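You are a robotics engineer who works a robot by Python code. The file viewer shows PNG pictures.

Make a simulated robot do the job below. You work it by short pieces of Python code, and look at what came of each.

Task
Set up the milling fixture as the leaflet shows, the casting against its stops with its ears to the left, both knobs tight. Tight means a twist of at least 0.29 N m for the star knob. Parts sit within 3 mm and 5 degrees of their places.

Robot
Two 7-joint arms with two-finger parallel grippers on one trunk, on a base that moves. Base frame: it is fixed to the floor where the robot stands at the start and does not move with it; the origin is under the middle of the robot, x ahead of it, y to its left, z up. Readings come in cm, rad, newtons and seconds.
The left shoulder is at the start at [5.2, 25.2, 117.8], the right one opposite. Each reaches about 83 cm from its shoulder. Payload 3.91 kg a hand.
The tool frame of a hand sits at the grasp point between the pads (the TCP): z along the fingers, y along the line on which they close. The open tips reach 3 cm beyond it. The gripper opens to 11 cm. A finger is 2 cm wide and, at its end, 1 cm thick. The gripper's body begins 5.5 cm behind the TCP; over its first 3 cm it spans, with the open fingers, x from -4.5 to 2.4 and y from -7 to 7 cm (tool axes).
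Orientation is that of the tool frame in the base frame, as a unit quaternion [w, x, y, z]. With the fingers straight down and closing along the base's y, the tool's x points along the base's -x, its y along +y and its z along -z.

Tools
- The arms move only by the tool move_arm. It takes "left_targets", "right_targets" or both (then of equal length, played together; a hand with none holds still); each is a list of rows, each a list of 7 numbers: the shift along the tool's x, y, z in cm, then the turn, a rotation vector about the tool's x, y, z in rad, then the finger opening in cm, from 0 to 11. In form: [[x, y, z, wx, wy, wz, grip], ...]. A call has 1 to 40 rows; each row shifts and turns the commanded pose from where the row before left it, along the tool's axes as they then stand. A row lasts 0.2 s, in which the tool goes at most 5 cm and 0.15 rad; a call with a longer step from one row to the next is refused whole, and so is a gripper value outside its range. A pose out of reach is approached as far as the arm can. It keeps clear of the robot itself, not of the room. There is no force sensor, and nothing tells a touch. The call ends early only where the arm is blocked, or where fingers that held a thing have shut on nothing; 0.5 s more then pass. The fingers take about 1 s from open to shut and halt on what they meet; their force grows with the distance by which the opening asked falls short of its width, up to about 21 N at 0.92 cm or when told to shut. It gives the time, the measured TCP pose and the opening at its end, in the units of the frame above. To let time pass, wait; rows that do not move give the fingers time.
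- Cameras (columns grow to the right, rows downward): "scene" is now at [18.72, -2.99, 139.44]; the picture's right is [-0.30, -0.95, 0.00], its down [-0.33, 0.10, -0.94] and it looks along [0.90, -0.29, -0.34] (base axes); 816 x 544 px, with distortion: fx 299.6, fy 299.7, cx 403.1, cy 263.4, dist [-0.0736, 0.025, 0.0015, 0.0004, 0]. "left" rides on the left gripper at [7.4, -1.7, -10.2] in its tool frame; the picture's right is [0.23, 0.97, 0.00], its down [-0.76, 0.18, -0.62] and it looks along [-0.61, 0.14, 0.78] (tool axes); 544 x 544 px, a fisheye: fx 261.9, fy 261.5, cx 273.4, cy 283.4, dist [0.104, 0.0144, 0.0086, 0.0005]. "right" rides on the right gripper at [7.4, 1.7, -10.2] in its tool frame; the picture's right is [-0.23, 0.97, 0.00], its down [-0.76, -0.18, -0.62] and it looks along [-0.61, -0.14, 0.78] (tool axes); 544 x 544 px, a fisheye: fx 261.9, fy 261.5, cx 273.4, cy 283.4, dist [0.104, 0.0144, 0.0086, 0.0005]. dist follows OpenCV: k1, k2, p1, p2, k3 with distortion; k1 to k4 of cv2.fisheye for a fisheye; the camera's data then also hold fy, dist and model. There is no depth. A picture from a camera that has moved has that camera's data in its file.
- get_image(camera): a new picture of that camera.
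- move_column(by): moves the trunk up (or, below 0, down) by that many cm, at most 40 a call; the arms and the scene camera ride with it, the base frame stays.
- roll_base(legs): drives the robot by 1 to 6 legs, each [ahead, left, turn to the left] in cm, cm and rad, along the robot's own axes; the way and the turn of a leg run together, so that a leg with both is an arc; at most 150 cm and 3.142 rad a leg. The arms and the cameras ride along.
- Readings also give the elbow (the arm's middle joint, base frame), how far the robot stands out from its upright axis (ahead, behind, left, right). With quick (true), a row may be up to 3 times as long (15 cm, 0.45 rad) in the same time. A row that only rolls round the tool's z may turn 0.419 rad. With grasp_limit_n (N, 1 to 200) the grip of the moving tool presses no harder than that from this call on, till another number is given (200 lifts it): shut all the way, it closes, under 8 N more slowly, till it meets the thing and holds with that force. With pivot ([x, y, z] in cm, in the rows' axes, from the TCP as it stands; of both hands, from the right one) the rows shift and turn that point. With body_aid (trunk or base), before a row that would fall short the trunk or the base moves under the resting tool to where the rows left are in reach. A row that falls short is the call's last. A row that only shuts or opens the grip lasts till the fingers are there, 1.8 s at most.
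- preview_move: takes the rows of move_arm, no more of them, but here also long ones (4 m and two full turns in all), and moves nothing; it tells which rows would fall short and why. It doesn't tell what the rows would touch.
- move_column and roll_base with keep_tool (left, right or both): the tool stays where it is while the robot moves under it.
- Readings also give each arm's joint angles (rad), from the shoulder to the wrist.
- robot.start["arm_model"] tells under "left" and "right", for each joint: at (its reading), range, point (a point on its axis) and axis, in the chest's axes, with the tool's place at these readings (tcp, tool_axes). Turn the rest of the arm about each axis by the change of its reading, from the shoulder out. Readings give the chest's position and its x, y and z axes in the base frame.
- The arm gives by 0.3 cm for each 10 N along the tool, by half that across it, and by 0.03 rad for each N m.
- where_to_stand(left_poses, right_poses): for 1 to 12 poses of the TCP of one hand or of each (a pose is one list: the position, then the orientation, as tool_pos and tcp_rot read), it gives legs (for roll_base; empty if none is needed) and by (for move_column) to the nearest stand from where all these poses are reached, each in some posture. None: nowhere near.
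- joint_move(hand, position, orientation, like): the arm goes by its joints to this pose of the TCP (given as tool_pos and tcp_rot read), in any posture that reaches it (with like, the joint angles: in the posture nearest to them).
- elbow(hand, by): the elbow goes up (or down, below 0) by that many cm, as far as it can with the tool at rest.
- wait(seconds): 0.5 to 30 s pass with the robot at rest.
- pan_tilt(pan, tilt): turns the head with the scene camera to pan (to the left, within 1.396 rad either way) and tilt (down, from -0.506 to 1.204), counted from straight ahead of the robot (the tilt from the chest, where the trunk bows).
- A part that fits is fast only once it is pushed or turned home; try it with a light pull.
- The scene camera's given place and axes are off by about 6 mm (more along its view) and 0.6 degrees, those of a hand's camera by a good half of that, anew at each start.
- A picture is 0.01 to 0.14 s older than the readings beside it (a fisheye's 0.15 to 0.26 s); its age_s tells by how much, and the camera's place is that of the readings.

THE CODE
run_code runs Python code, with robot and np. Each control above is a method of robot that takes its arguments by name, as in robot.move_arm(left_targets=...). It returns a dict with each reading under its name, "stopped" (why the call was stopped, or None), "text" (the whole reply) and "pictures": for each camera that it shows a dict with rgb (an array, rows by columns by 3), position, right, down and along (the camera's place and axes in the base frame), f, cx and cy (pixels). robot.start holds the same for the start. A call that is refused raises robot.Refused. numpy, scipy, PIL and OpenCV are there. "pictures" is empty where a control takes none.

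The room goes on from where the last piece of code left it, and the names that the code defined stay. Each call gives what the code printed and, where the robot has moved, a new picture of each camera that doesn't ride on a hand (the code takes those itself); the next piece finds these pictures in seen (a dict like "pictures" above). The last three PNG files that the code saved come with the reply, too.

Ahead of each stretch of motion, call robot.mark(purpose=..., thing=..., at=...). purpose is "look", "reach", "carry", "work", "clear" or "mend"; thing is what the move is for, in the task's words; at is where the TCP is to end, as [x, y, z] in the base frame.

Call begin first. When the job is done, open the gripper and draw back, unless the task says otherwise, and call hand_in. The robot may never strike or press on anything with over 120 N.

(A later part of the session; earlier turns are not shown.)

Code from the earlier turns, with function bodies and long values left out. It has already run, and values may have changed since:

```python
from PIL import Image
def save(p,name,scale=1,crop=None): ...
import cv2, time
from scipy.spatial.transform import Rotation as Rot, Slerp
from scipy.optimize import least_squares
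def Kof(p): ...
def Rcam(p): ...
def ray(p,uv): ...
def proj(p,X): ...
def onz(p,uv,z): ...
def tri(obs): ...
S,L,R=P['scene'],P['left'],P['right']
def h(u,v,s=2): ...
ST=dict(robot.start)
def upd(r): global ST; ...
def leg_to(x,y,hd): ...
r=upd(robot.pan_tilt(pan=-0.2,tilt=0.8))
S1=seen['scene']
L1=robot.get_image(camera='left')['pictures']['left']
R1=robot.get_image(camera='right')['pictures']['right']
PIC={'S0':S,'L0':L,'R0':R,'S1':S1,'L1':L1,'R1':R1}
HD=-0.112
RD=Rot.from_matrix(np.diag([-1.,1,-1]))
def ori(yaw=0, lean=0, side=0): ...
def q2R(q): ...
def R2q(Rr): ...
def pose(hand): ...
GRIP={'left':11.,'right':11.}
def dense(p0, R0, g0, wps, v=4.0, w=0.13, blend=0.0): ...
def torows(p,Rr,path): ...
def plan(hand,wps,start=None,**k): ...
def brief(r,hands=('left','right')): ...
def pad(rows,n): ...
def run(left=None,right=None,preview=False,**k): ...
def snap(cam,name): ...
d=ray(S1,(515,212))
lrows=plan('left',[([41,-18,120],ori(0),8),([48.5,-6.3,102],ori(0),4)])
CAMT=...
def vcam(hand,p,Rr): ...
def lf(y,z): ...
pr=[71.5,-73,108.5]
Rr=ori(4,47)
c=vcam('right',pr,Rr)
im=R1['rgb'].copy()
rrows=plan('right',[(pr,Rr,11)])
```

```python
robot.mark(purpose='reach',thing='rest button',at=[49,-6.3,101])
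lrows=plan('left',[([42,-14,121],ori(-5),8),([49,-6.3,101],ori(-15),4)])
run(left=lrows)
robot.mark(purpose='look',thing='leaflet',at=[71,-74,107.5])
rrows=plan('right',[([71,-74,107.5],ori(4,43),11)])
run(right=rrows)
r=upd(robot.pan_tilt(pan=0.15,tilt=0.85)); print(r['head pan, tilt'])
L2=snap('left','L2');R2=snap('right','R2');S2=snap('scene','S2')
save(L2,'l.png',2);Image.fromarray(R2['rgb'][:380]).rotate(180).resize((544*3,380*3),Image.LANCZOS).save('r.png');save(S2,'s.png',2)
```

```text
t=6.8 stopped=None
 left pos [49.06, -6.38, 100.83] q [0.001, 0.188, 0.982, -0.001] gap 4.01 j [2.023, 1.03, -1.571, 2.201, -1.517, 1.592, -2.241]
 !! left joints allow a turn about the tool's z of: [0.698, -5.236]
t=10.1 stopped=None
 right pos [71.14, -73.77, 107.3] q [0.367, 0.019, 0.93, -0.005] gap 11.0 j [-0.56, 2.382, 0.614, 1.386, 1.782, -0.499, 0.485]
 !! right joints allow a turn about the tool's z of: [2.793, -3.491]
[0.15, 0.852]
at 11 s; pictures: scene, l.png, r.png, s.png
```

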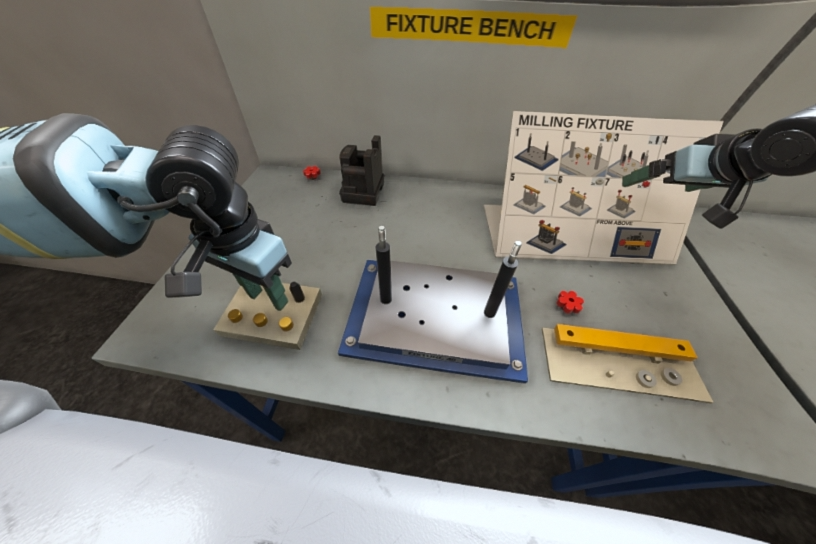

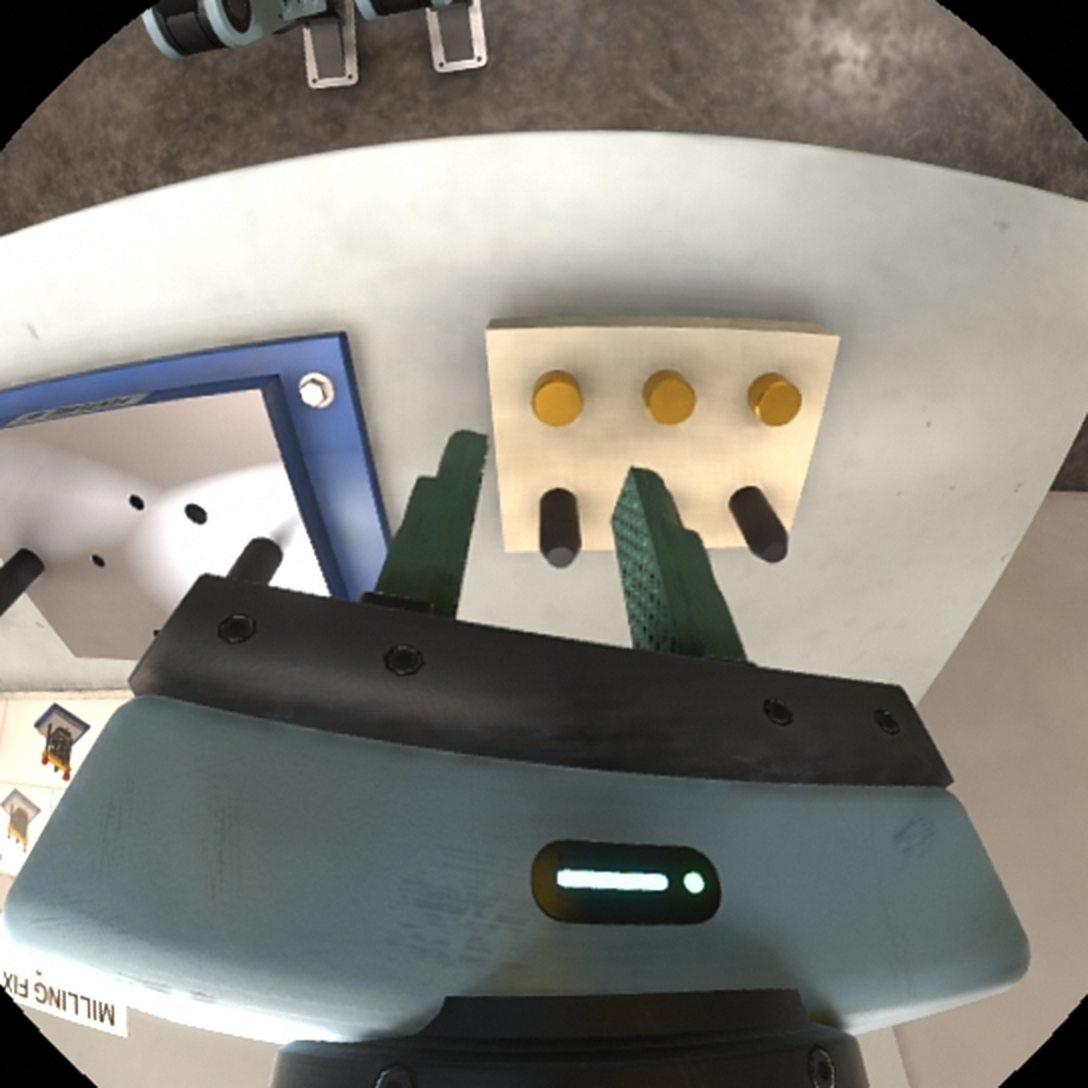

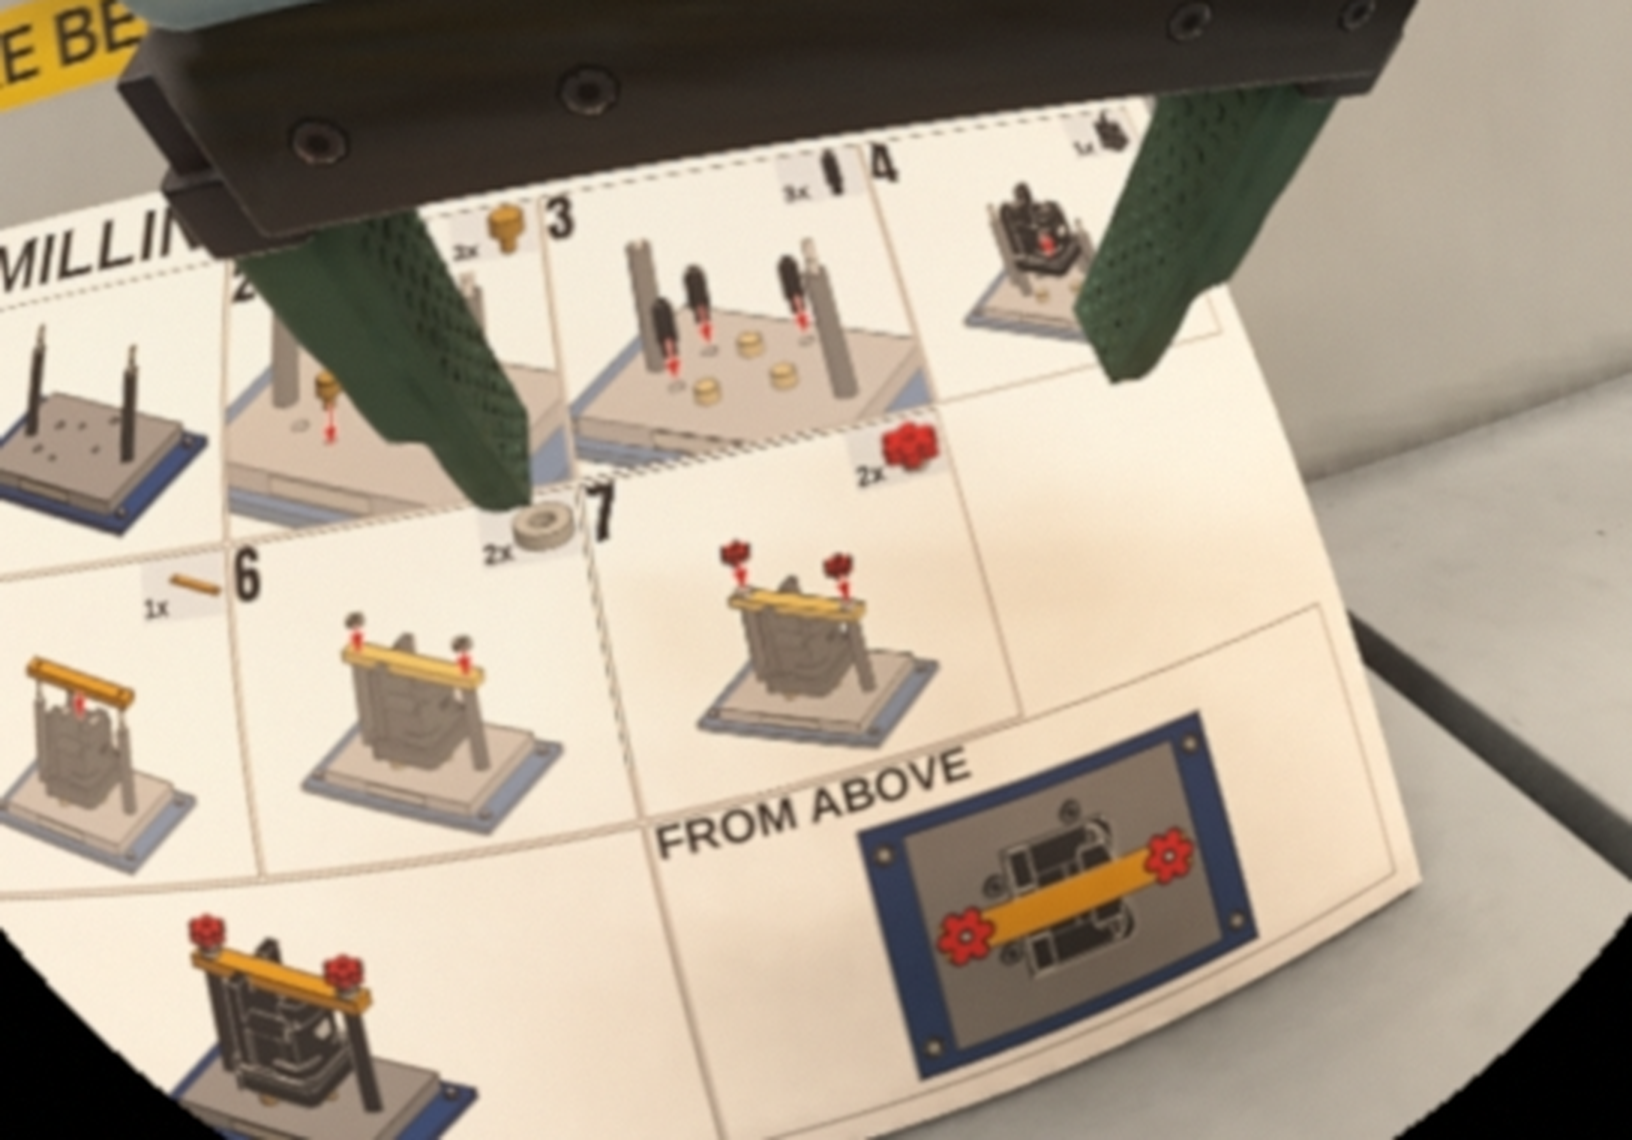

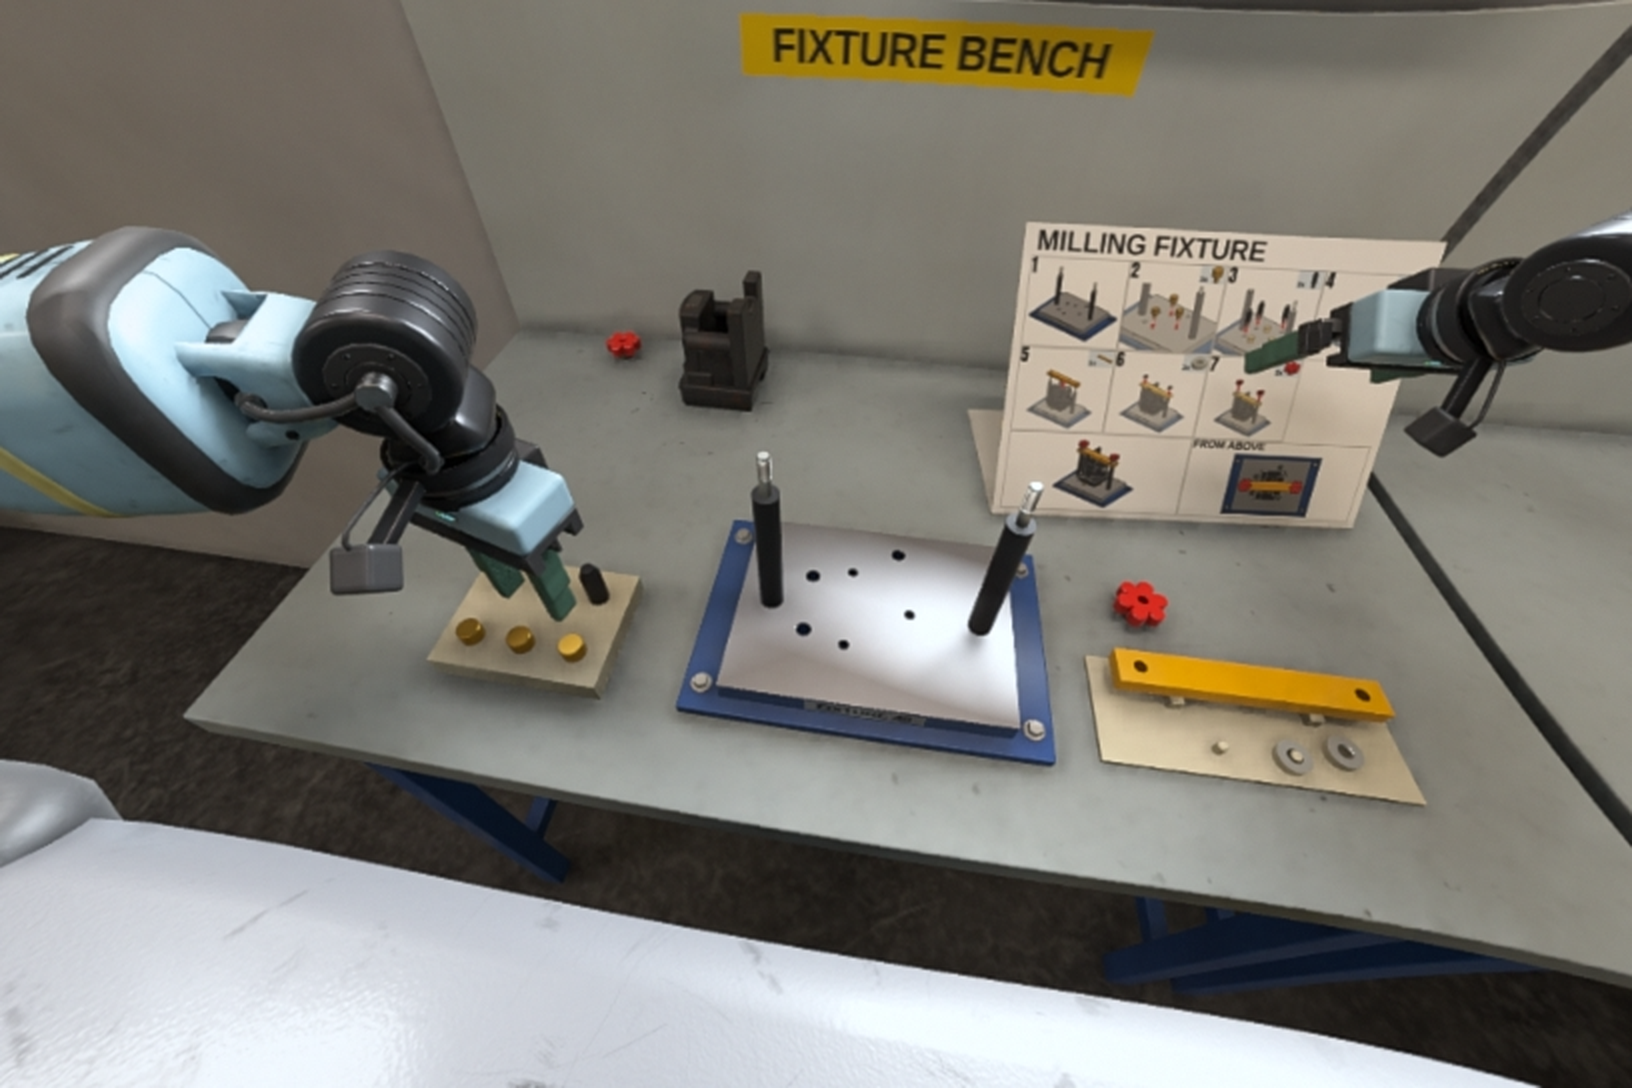

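```python
def remap_pts(p,X,shape):
    uv=proj(p,X).reshape(shape+(2,)).astype(np.float32)
    return cv2.remap(p['rgb'],uv[...,0],uv[...,1],cv2.INTER_CUBIC)
def look(p,target,half,n=800,up=(0,0,1),gamma=1.0):
    # perspective view centred on a 3D point, half width in cm at that point
    target=np.array(target,float);a=target-p['position'];a/=np.linalg.norm(a)
    rt=np.cross(a,up);rt/=np.linalg.norm(rt);dn=np.cross(a,rt)
    s=np.linspace(-half,half,n);U,V=np.meshgrid(s,s)
    X=target+U.reshape(-1,1)*rt+V.reshape(-1,1)*dn
    im=remap_pts(p,X,(n,n))
    return (255*(im/255.)**gamma).astype(np.uint8)
def r2uv(x,y): return (543-((x+.5)/3-.5),379-((y+.5)/3-.5))
cs=[r2uv(857,832),r2uv(1198,711),r2uv(1258,936),r2uv(922,1082)]
D=ray(R2,cs)
# parallelogram depths
A=np.c_[D[1],-D[2],D[3]];lam=np.r_[1,np.linalg.solve(A,D[0])]
Cn=D*lam[:,None]
e1=Cn[1]-Cn[0];e2=Cn[3]-Cn[0];print(np.linalg.norm(e1)/np.linalg.norm(e2),e1@e2/np.linalg.norm(e1)/np.linalg.norm(e2))
def leaf(u0,u1,v0,v1,ppc):
    U,V=np.meshgrid(np.arange(u0,u1,1/ppc),np.arange(v0,v1,1/ppc))
    X=R2['position']+Cn[0]+U.reshape(-1,1)/31.5*e1+V.reshape(-1,1)/31.5*e2*np.linalg.norm(e1)/np.linalg.norm(e2)
    im=remap_pts(R2,X,U.shape); return (255*(im/255.)**0.7).astype(np.uint8)
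Image.fromarray(leaf(0,31.5,0,24,35)).save('a.png')
Image.fromarray((255*(R2['rgb'][:380]/255.)**0.7).astype(np.uint8)).rotate(180).crop((310,50,390,120)).resize((960,840),Image.BICUBIC).save('b.png')
Image.fromarray(np.hstack([look(S2,[93,-13,93],11,700,gamma=0.55),look(S1,[93,-13,93],11,700,gamma=0.55)])).save('c.png')
```

```text
1.4722361408791063 0.012372043213961922
at 11 s; pictures: a.png, b.png, c.png
```

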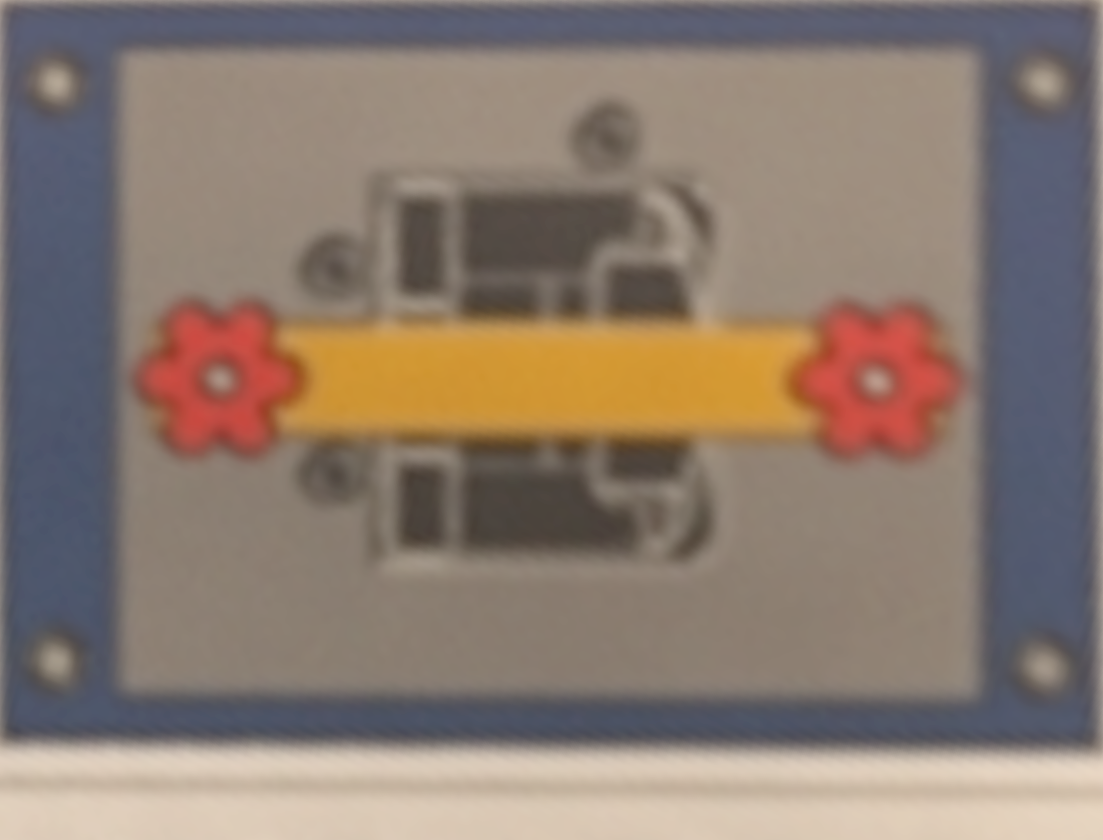

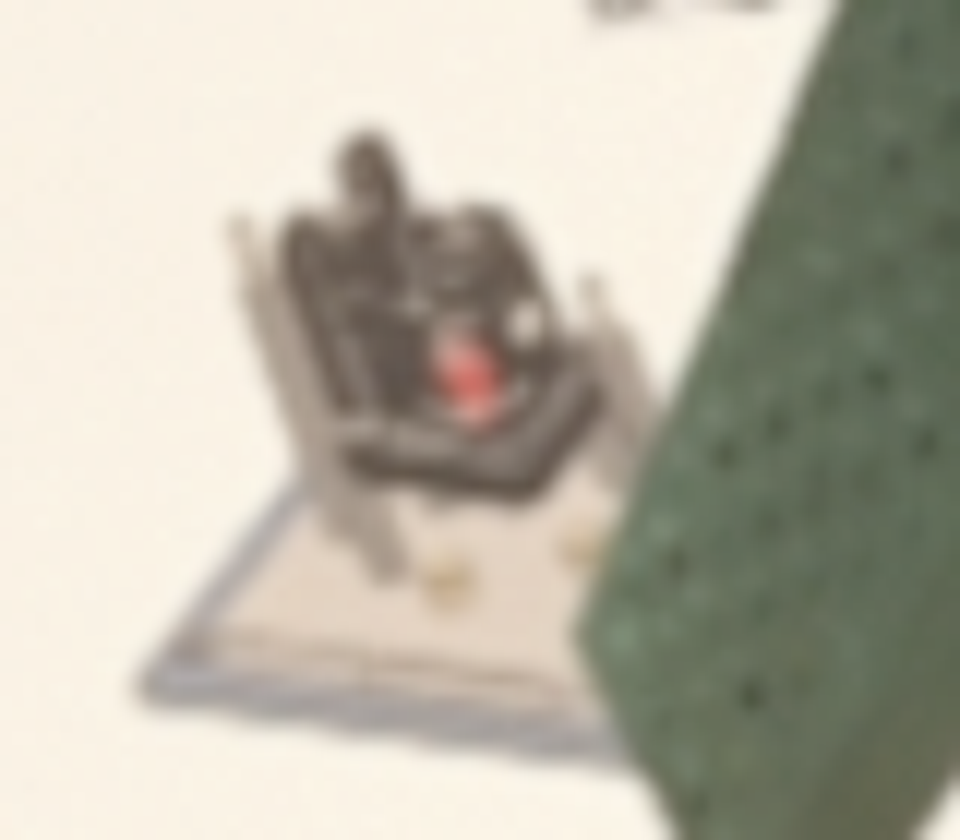

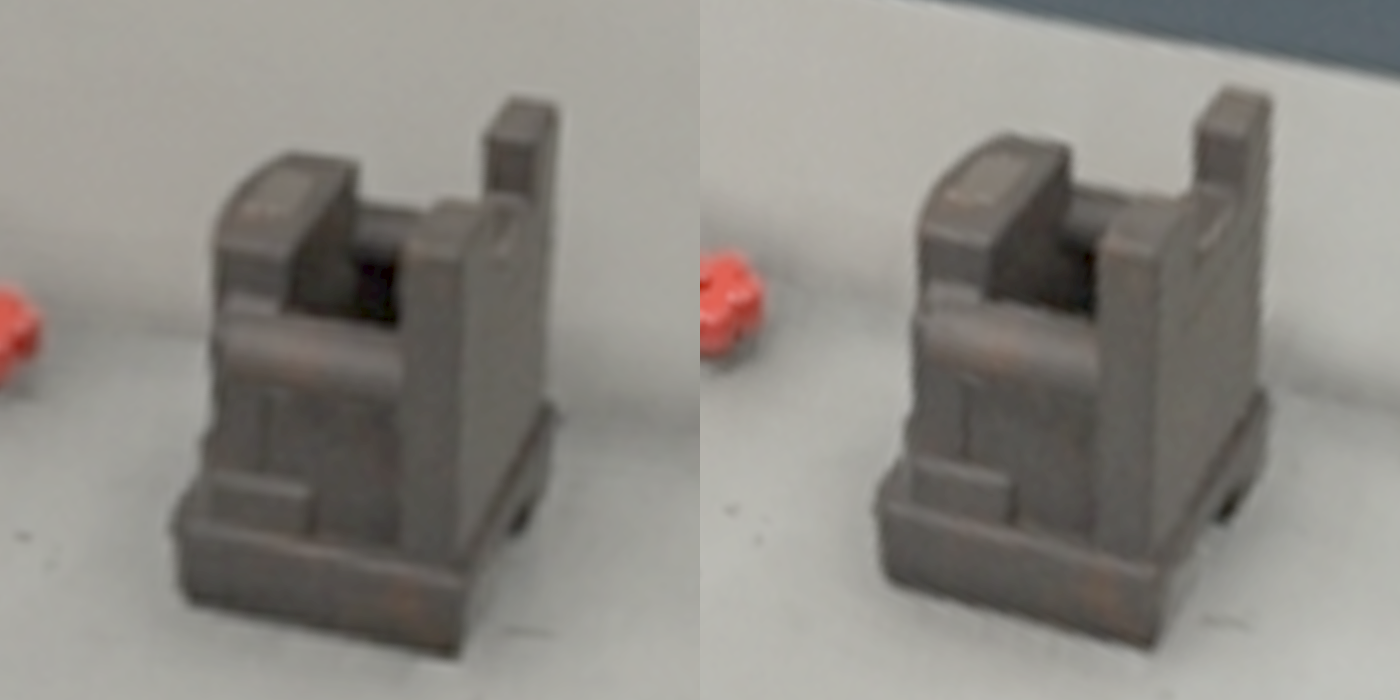

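```python
for k in ['L2','R2']:
    p=PIC[k];hd=p['cam'];tp=np.array(p['st'][hd+'_tool_pos']);Rr=q2R(p['st'][hd+'_tcp_rot'])
    print(k,tp,p['position'],Rr.inv().apply(p['position']-tp));print((Rr.as_matrix().T@Rcam(p)).T)
print(repr(L2['right'].tolist()),L2['position'].tolist())
def ortho(p,c,half,ppc=40,z=None,hd=HD):
    # top view: up = bench ahead, left = bench left
    hu,hv=(half,half) if np.isscalar(half) else half
    us=hu-(np.arange(int(2*hu*ppc))+.5)/ppc; vs=hv-(np.arange(int(2*hv*ppc))+.5)/ppc
    V,U=np.meshgrid(vs,us);eu=np.array([np.cos(hd),np.sin(hd),0]);ev=np.array([-np.sin(hd),np.cos(hd),0])
    X=np.array(c,float)+U.reshape(-1,1)*eu+V.reshape(-1,1)*ev
    return remap_pts(p,X,U.shape),X.reshape(U.shape+(3,))
def hole_uv(p,c,half=1.6):
    im,X=ortho(p,c,half,40); g=im.astype(float).mean(2)
    bg=np.percentile(g,60);lo=np.percentile(g,1)
    m=(g<(bg+lo)/2).astype(np.uint8);n,lab,stt,cen=cv2.connectedComponentsWithStats(m)
    best=None
    for i in range(1,n):
        x,y,w,hh,a=stt[i]
        if x==0 or y==0 or x+w==m.shape[1] or y+hh==m.shape[0] or a<400: continue
        if best is None or a>stt[best][4]: best=i
    if best is None or bg-lo<50: return None,None,im
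    Xc=X[lab==best].mean(0); return proj(p,Xc),2*np.sqrt(stt[best][4]/np.pi)/40,im
H0={'hB':[61.6,-35.7,89],'sR':[54.8,-36.4,89],'sF':[51.3,-30.3,89],'hF':[52.7,-26.7,89],'sB':[59.3,-31.2,89],'hL':[58.7,-27.3,89]}
OBS={}
rowsI=[]
for k in ['S0','S1','S2','L0','L1','L2','R0','R1']:
    ims=[]
    for nme,c in H0.items():
        uv,dm,im=hole_uv(PIC[k],c,1.9)
        if uv is not None and 0.6<dm<1.5: OBS[(k,nme)]=uv; cv2.putText(im,'%s %.2f'%(k,dm),(2,14),0,0.5,(255,0,0),1)
        ims.append(im)
    rowsI.append(np.vstack(ims))
Image.fromarray(np.hstack(rowsI)).save('a.png')
save(L1,'l.png',2)
save(L2,'b.png',6,(230,150,430,300))
```

```text
L2 [ 49.05  -6.38 100.87] [ 41.38  -5.46 111.07] [  7.431  -1.956 -10.231]
[[ 0.228  0.974  0.002]
 [-0.762  0.179 -0.623]
 [-0.607  0.141  0.782]]
R2 [ 71.15 -73.79 107.28] [ 58.85 -71.65 109.75] [  7.36    1.635 -10.253]
[[-0.227  0.974  0.   ]
 [-0.761 -0.177 -0.625]
 [-0.608 -0.142  0.781]]
[0.1456, 0.9893, -0.0017] [41.38, -5.46, 111.07]
at 11 s; pictures: a.png, l.png, b.png
```

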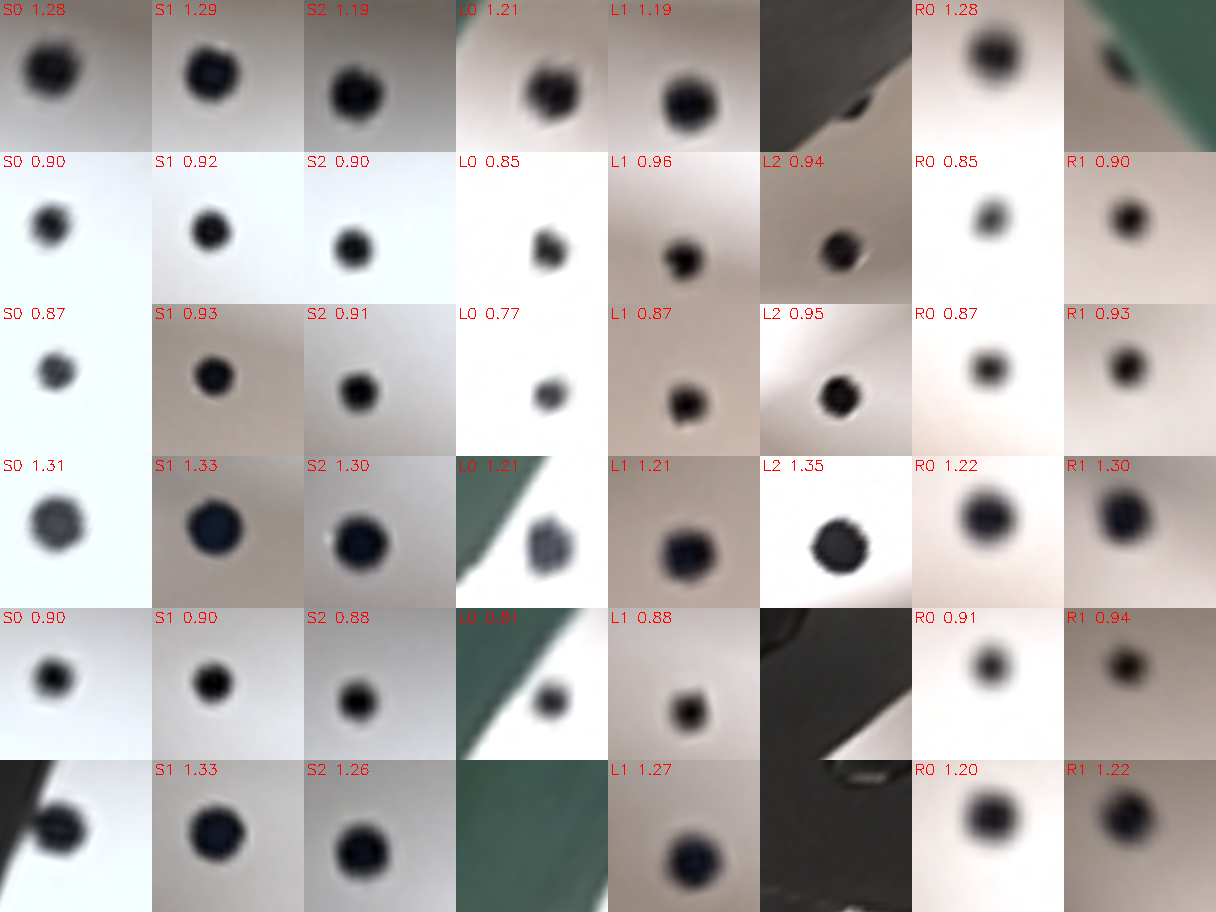

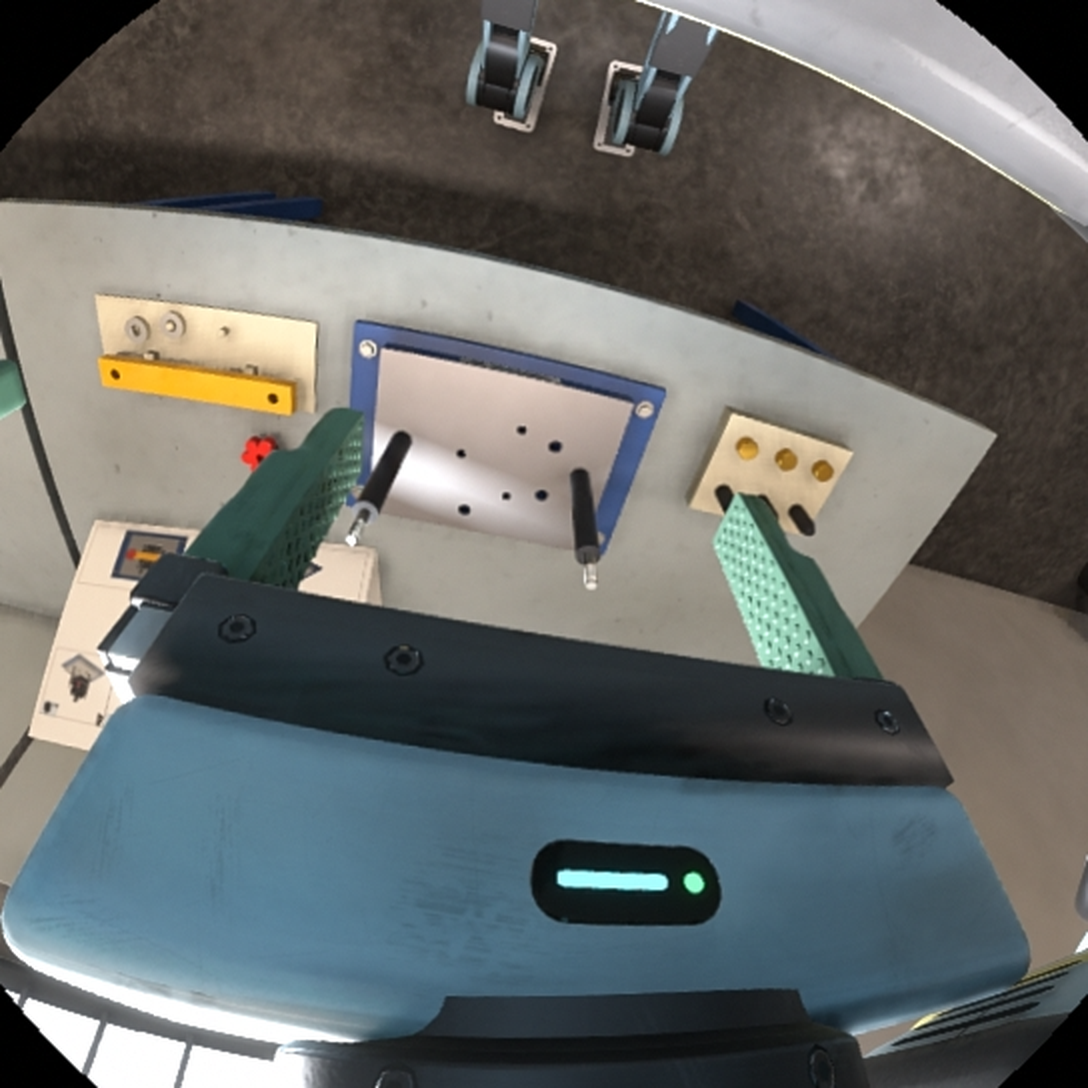

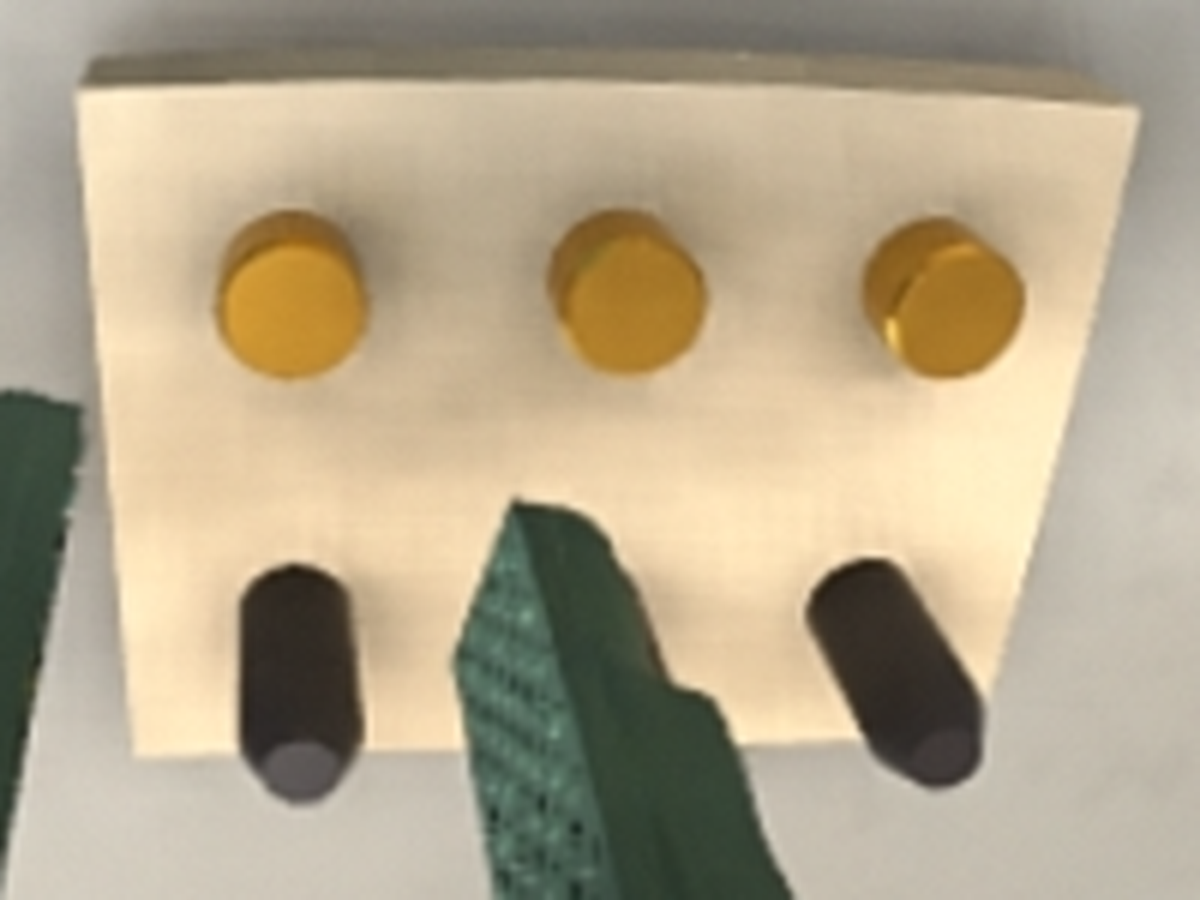

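```python
def crop6(x,y,x0,y0,s): return (x0+(x+.5)/s-.5,y0+(y+.5)/s-.5)
MAN={
'blkFR':{'S0':h(765,1031),'S2':h(595,687),'L0':h(419,424),'L1':h(730,412),'L2':crop6(76,91,230,150,6),'R0':h(787,411),'R1':h(1083,286)},
'blkFL':{'S0':h(549,1071),'S2':h(427,658),'L0':h(562,467),'L1':h(853,451),'L2':crop6(1141,107,230,150,6),'R0':h(936,406)},
'blkBR':{'S2':h(639,575),'L0':h(398,515),'L1':h(693,508),'L2':crop6(135,757,230,150,6)},
'blkBL':{'S0':h(574,918),'L0':h(528,551)},
'barL':{'S0':h(1191,828),'S2':h(1141,666),'L0':h(33,396),'L1':h(272.5,398.5),'R1':h(628,440),'S1':(477,419.5)},
'barR':{'S0':h(1331,798),'S2':h(1362,694),'L1':h(115.5,374.5),'R1':h(429,480.5),'R0':h(190,556),'S1':(565.5,394)},
'trayFL':{'S0':h(1217,919),'S2':h(1102,760),'L0':h(67,329),'L1':h(317,323),'R0':h(348,460),'R1':h(651,343)},
'trayFR':{'S0':h(1423,870),'S2':h(1425,803),'L1':h(95,295),'R0':h(151,493),'R1':h(375,405)},
'blueFL':{'S0':h(855,1016),'S2':h(677,707),'L0':h(358,400),'L1':h(666,389),'L2':h(341,335),'R0':h(712,412),'R1':h(1015,288)},
'blueFR':{'S0':h(1188,935),'S2':h(1055,762),'L0':h(91,332),'L1':h(356,322),'R0':h(383,447),'R1':h(698,325)},
'stFL':{'S0':h(890,972),'S2':h(719,687),'L0':h(317,412),'L1':h(633,403),'L2':h(260,390),'R0':h(681,440),'R1':h(1000,311)},
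'stFR':{'S0':h(1149,911),'S2':h(1019,727),'L0':h(105,360),'L1':h(380,348),'R0':h(414,466),'R1':h(745,340)},
'tabL':{'S2':h(184,716),'L0':h(753,461),'L1':h(996,435)},
'leafTL':{'S0':h(961,523),'S2':h(1027,222),'L0':h(71,750),'L2':h(126,1036)},
'leafTR':{'S1':(514.8,211.8),'S2':h(1447,241),'L1':h(29,736)},
'leafBR':{'S0':h(1230,686),'S1':(534.2,319.7),'S2':h(1353,528),'L1':h(94,521),'R1':h(418,646),'R2':r2uv(1422,880)},
'leafBL':{'S0':h(1003,746),'S2':h(992,512),'L0':h(143,532),'L1':h(373,548),'R0':h(476,642),'R1':h(744,565)},
'knobR':{'S1':(468,383.5),'S2':h(1143,600),'L0':h(36,445),'L1':h(257,452),'R1':h(617,513)},
'knobL':{'S1':(171.7,325.3),'S2':h(622,339)},
'studL':{'S0':h(901,721),'S1':(255,381.5),'S2':h(763,456),'L1':h(591,584)},
'studR':{'S0':h(1095,694),'S2':h(1036,486),'L0':h(28,521),'L1':h(352,541)},
}
SIG={}
for key in OBS: SIG[key]=0.15
for nme,d in MAN.items():
    for k,uv in d.items(): OBS[(k,nme)]=np.array(uv,float); SIG[(k,nme)]=0.5
CAL={c:np.zeros(6) for c in ['scene','left','right']}
DEL={}
PT={}
def corr(p,cal=None,dl=None):
    cal=CAL[p['cam']] if cal is None else cal
    Rm=Rcam(p); pos=p['position']+Rm@cal[:3]; Rm=Rm@Rot.from_rotvec(cal[3:]).as_matrix()
    if dl is not None: pos=pos+dl[:3]; Rm=Rot.from_rotvec(dl[3:]).as_matrix()@Rm
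    c=dict(p);c.update(position=pos,right=Rm[:,0],down=Rm[:,1],along=Rm[:,2]);return c
def C(k): return corr(PIC[k],None,DEL.get(k))
LEVEL=[list(H0)+['stFL','stFR'],['blkFR','blkFL','blkBR','blkBL'],['barL','barR'],['trayFL','trayFR'],['blueFL','blueFR'],['studL','studR'],['leafTL','leafTR'],['leafBL','leafBR','tabL'],['knobL','knobR']]
def BA(verbose=True):
    pics=sorted({k for k,_ in OBS});names=sorted({n for _,n in OBS});cams=['scene','left','right']
    for n in names:
        if n not in PT: PT[n]=tri([(C(k),OBS[(k,n)]) for k in pics if (k,n) in OBS])[0]
    x0=np.concatenate([CAL[c] for c in cams]+[DEL.get(k,np.zeros(6)) for k in pics]+[PT[n] for n in names])
    by={k:([names.index(n) for kk,n in OBS if kk==k],np.array([OBS[(kk,n)] for kk,n in OBS if kk==k]),np.array([SIG[(kk,n)] for kk,n in OBS if kk==k])) for k in pics}
    cache={}
    def f(x):
        cal=x[:18].reshape(3,6);dl=x[18:18+6*len(pics)].reshape(-1,6);X=x[18+6*len(pics):].reshape(-1,3);res=[]
        for i,k in enumerate(pics):
            idx,uv,sg=by[k];ci=cal[cams.index(PIC[k]['cam'])];key=(k,ci.tobytes(),dl[i].tobytes(),X[idx].tobytes())
            if key not in cache:
                e=((proj(corr(PIC[k],ci,dl[i]),X[idx]).reshape(-1,2)-uv)/sg[:,None]).ravel()
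                cache[key]=np.sign(e)*np.sqrt(2*4*(np.sqrt(1+e**2/4)-1))
            res.append(cache[key])
        res.append((dl/np.array([.08]*3+[.002]*3)).ravel())
        res.append((cal/np.array([[.5]*3+[.008]*3,[.3]*3+[.005]*3,[.3]*3+[.005]*3])).ravel())
        for g in LEVEL:
            z=np.array([X[names.index(n),2] for n in g if n in names])
            if len(z)>1: res.append((z-z.mean())/0.01)
        return np.concatenate(res)
    s=least_squares(f,x0,x_scale='jac',max_nfev=15);x=s.x
    sd=np.sqrt(np.diag(np.linalg.inv(s.jac.T@s.jac)))
    for i,c in enumerate(cams): CAL[c]=x[6*i:6*i+6]; print(c,CAL[c][:3],CAL[c][3:]*1000,'sd',sd[6*i:6*i+3],sd[6*i+3:6*i+6]*1000)
    for i,k in enumerate(pics): DEL[k]=x[18+6*i:24+6*i]
    for i,n in enumerate(names): PT[n]=x[18+6*len(pics)+3*i:][:3]
    print('cost',2*s.cost,'dof',len(s.fun)-len(x))
    if verbose:
        for k in pics:
            e={n:proj(C(k),PT[n])-OBS[(kk,n)] for kk,n in OBS if kk==k}
            print(k,DEL[k][:3],DEL[k][3:]*1000,{n:np.round(v,1).tolist() for n,v in e.items() if np.linalg.norm(v)>2.5*SIG[(k,n)]})
        for n in names: print(n,PT[n])
t0=time.time();BA();print(time.time()-t0)
```

```text
scene [ 0.156 -0.013 -0.701] [ 2.986  6.609 -1.083] sd [0.175 0.169 0.15 ] [2.447 1.898 1.975]
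left [-0.25   0.138 -0.298] [-3.224  6.883 -0.582] sd [0.169 0.165 0.157] [2.455 1.89  1.981]
right [ 0.263 -0.134  0.227] [ 7.016 -3.005 -3.402] sd [0.178 0.166 0.145] [2.767 2.24  2.057]
cost 243.92940984321788 dof 240
L0 [ 0.008  0.049 -0.02 ] [ 1.407  0.355 -0.439] {'trayFL': [-1.0, 0.9], 'stFR': [-0.5, -1.4], 'studR': [-1.0, 2.3]}
L1 [-0.004 -0.058  0.084] [-0.212 -1.577 -0.249] {'blkBR': [-1.9, -0.5], 'knobR': [1.3, 3.1]}
L2 [-0.014 -0.004 -0.041] [-0.102  1.027  1.447] {}
R0 [ 0.044 -0.037  0.005] [-1.045  0.263 -0.731] {}
R1 [-0.007  0.048 -0.026] [0.571 0.526 1.171] {}
R2 [-0.02   0.008 -0.016] [ 0.3    0.399 -0.165] {}
S0 [-0.003 -0.008  0.002] [-0.452 -0.053 -0.424] {'blkFR': [0.6, -1.8], 'blueFL': [-0.9, 1.0]}
S1 [ 0.006  0.    -0.02 ] [-0.238 -0.226  0.072] {}
S2 [-0.01   0.002  0.032] [ 0.303  0.312 -0.163] {'stFL': [-1.7, -1.3]}
barL [ 49.718 -56.254  89.179]
barR [ 47.505 -75.164  89.179]
blkBL [60.03   5.44  88.375]
blkBR [ 58.199 -10.327  88.376]
blkFL [48.078  6.804 88.376]
blkFR [46.24  -9.026 88.374]
blueFL [ 45.539 -16.029  86.951]
blueFR [ 41.997 -47.58   86.952]
hB [ 61.173 -35.688  89.346]
hF [ 52.317 -26.709  89.346]
hL [ 58.266 -27.375  89.344]
knobL [100.761   2.01   88.483]
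knobR [ 57.285 -59.325  88.483]
leafBL [ 70.183 -47.176  86.409]
leafBR [ 69.996 -89.202  86.409]
leafTL [ 85.05  -47.229 112.383]
leafTR [ 84.904 -89.155 112.383]
sB [ 58.843 -31.184  89.345]
sF [ 50.895 -30.28   89.344]
sR [ 54.235 -36.29   89.345]
stFL [ 46.596 -19.638  89.343]
stFR [ 43.806 -44.325  89.343]
studL [ 55.524 -23.706 106.915]
studR [ 53.323 -42.489 106.914]
tabL [42.55  27.878 86.408]
trayFL [ 42.465 -51.858  86.392]
trayFR [ 39.559 -77.623  86.392]
0.5539407730102539
at 11 s; pictures: none, as the robot has not moved
```

```python
from scipy.ndimage import map_coordinates, gaussian_filter1d
from scipy.spatial import ConvexHull
TH=np.linspace(0,2*np.pi,48,endpoint=False)
def revpts(c,prof,Rm=None):
    X=np.vstack([np.c_[r*np.cos(TH),r*np.sin(TH),np.full(len(TH),z)] for r,z in prof])
    if Rm is not None: X=X@Rm.T
    return X+np.array(c)
def hull2(cam,X):
    uv=proj(cam,X);return uv,ConvexHull(uv)
def hull_samples(cam,X,step=1.5):
    uv,H=hull2(cam,X);V=uv[H.vertices];V2=np.vstack([V,V[:1]]);s=np.r_[0,np.cumsum(np.linalg.norm(np.diff(V2,axis=0),axis=1))]
    t=np.arange(0,s[-1],step);Pp=np.c_[np.interp(t,s,V2[:,0]),np.interp(t,s,V2[:,1])]
    i=np.argmax(Pp@H.equations[:,:2].T+H.equations[:,2],axis=1);return Pp,H.equations[i,:2]
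def edges(cam,Pp,N,rng=2.5,thr=8,nogreen=True):
    ts=np.arange(-rng-1,rng+1.01,0.25);Q=Pp[:,None,:]+N[:,None,:]*ts[None,:,None]
    im=cam['rgb'].astype(float)
    v=np.stack([map_coordinates(im[...,ch],[Q[...,1],Q[...,0]],order=1) for ch in range(3)],-1)
    g=np.linalg.norm(gaussian_filter1d(v,2.5,axis=1,order=1),axis=2)*4
    out=[]
    for i in range(len(Pp)):
        j=4+np.argmax(g[i,4:-4])
        if g[i,j]<thr or j==4 or j==len(ts)-5: continue
        vv=v[i,max(0,j-8):j+9]
        if nogreen and np.any((vv[:,1]>vv[:,0]*1.12+3)&(vv[:,1]>vv[:,2])): continue
        a,b,c=g[i,j-1:j+2];t=ts[j]+0.25*0.5*(a-c)/(a-2*b+c-1e-9)
        out.append(Pp[i]+N[i]*t)
    return np.array(out).reshape(-1,2)
def hdist(cam,X,E):
    uv,H=hull2(cam,X);return np.max(E@H.equations[:,:2].T+H.equations[:,2],axis=1)
def silfit(cams,model,x0,prior=None,rngs=(4,2.5,1.5),thr=8,wts=None,keep=None):
    x=np.array(x0,float)
    for rng in rngs:
        Es=[edges(c,*hull_samples(c,model(x)),rng=rng,thr=thr) for c in cams]
        if keep: Es=[E[keep(c,E)] if len(E) else E for c,E in zip(cams,Es)]
        def f(y):
            r=[hdist(c,model(y),E)*(1 if wts is None else wts[i]) for i,(c,E) in enumerate(zip(cams,Es)) if len(E)]
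            if prior is not None: r.append((y-np.array(x0))*np.array(prior))
            return np.concatenate(r)
        s=least_squares(f,x,loss='cauchy',f_scale=0.4,diff_step=None);x=s.x
    return x,Es,np.median(abs(s.fun))
def overlay(cam,Xs=(),E=None,center=None,half=30,s=8,gamma=1.0,lines=(),dots=()):
    if center is None: center=proj(cam,np.vstack(list(Xs)+list(lines))).mean(0)
    x0,y0=int(center[0]-half),int(center[1]-half)
    im=Image.fromarray(cam['rgb']).crop((x0,y0,x0+2*half,y0+2*half)).resize((2*half*s,2*half*s),Image.BICUBIC)
    im=(255*(np.array(im)/255.)**gamma).astype(np.uint8)
    T=lambda uv:np.round(((np.array(uv).reshape(-1,2)-[x0,y0]+.5)*s-.5)).astype(np.int32)
    for X in Xs:
        uv,H=hull2(cam,X);cv2.polylines(im,[T(uv[H.vertices])],True,(0,255,255),1,cv2.LINE_AA)
    for X in lines: cv2.polylines(im,[T(proj(cam,X))],False,(255,0,255),1,cv2.LINE_AA)
    for X in dots: cv2.drawMarker(im,tuple(int(a) for a in T(proj(cam,X))[0]),(255,0,255),cv2.MARKER_CROSS,10,1)
    if E is not None:
        for e in T(E): cv2.circle(im,(int(e[0]),int(e[1])),1,(255,0,0),-1)
    return im
def sv(name,*ims): Image.fromarray(np.hstack(ims)).save(name)
EU=np.array([np.cos(HD),np.sin(HD),0]);EV=np.array([-np.sin(HD),np.cos(HD),0]);EZ=np.array([0,0,1.])
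zb=PT['blkFR'][2]
GB={};BP={};out=[]
ks=['L2','S2','L0','L1','R0','S0']
for i in range(3):
    c0=PT['blkFR']+EU*3+EV*(3+5*i)
    m=lambda x:revpts([x[0],x[1],zb],[(x[2],0),(x[2],x[3])])
    cams=[C(k) for k in ks]
    x,Es,e=silfit(cams,m,[c0[0],c0[1],1,1.2]);print('gold',i,x,e);GB[i]=x
    out.append(np.hstack([overlay(c,[m(x)],E,half=22,s=5) for c,E in zip(cams,Es)]))
Image.fromarray(np.vstack(out)).save('a.png');out=[]
for i,ks in enumerate([['L2','S2','L0','S0','S1'],['L0','S0','S1','S1','S1'],['L2','L0','L1','S0','S1']]):
    c0=PT['blkFR']+EU*9+EV*(3+5*i)
    m=lambda x:revpts([x[0],x[1],zb],[(x[2],0),(x[2],x[3]),(x[4],x[5])])
    cams=[C(k) for k in ks]
    x,Es,e=silfit(cams,m,[c0[0],c0[1],0.9,3.5,0.5,4.5],prior=[0,0,0,.5,.5,.5]);print('pin',i,x,e);BP[i]=x
    out.append(np.hstack([overlay(c,[m(x)],E,half=25,s=5) for c,E in zip(cams,Es)]))
Image.fromarray(np.vstack(out)).save('b.png')
```

```text
gold 0 [49.612 -6.39   1.1    1.245] 0.19033417817585985
gold 1 [50.149 -1.432  1.078  1.33 ] 0.1792917969819996
gold 2 [50.722  3.531  1.084  1.291] 0.1664600076527165
pin 0 [55.549 -7.078  0.963  3.506  0.599  4.453] 0.09397455128976162
pin 1 [56.12  -2.119  0.971  3.52   0.569  4.486] 0.049641490278986566
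pin 2 [56.682  2.848  0.972  3.521  0.584  4.47 ] 0.10033748421054156
at 11 s; pictures: a.png, b.png
```

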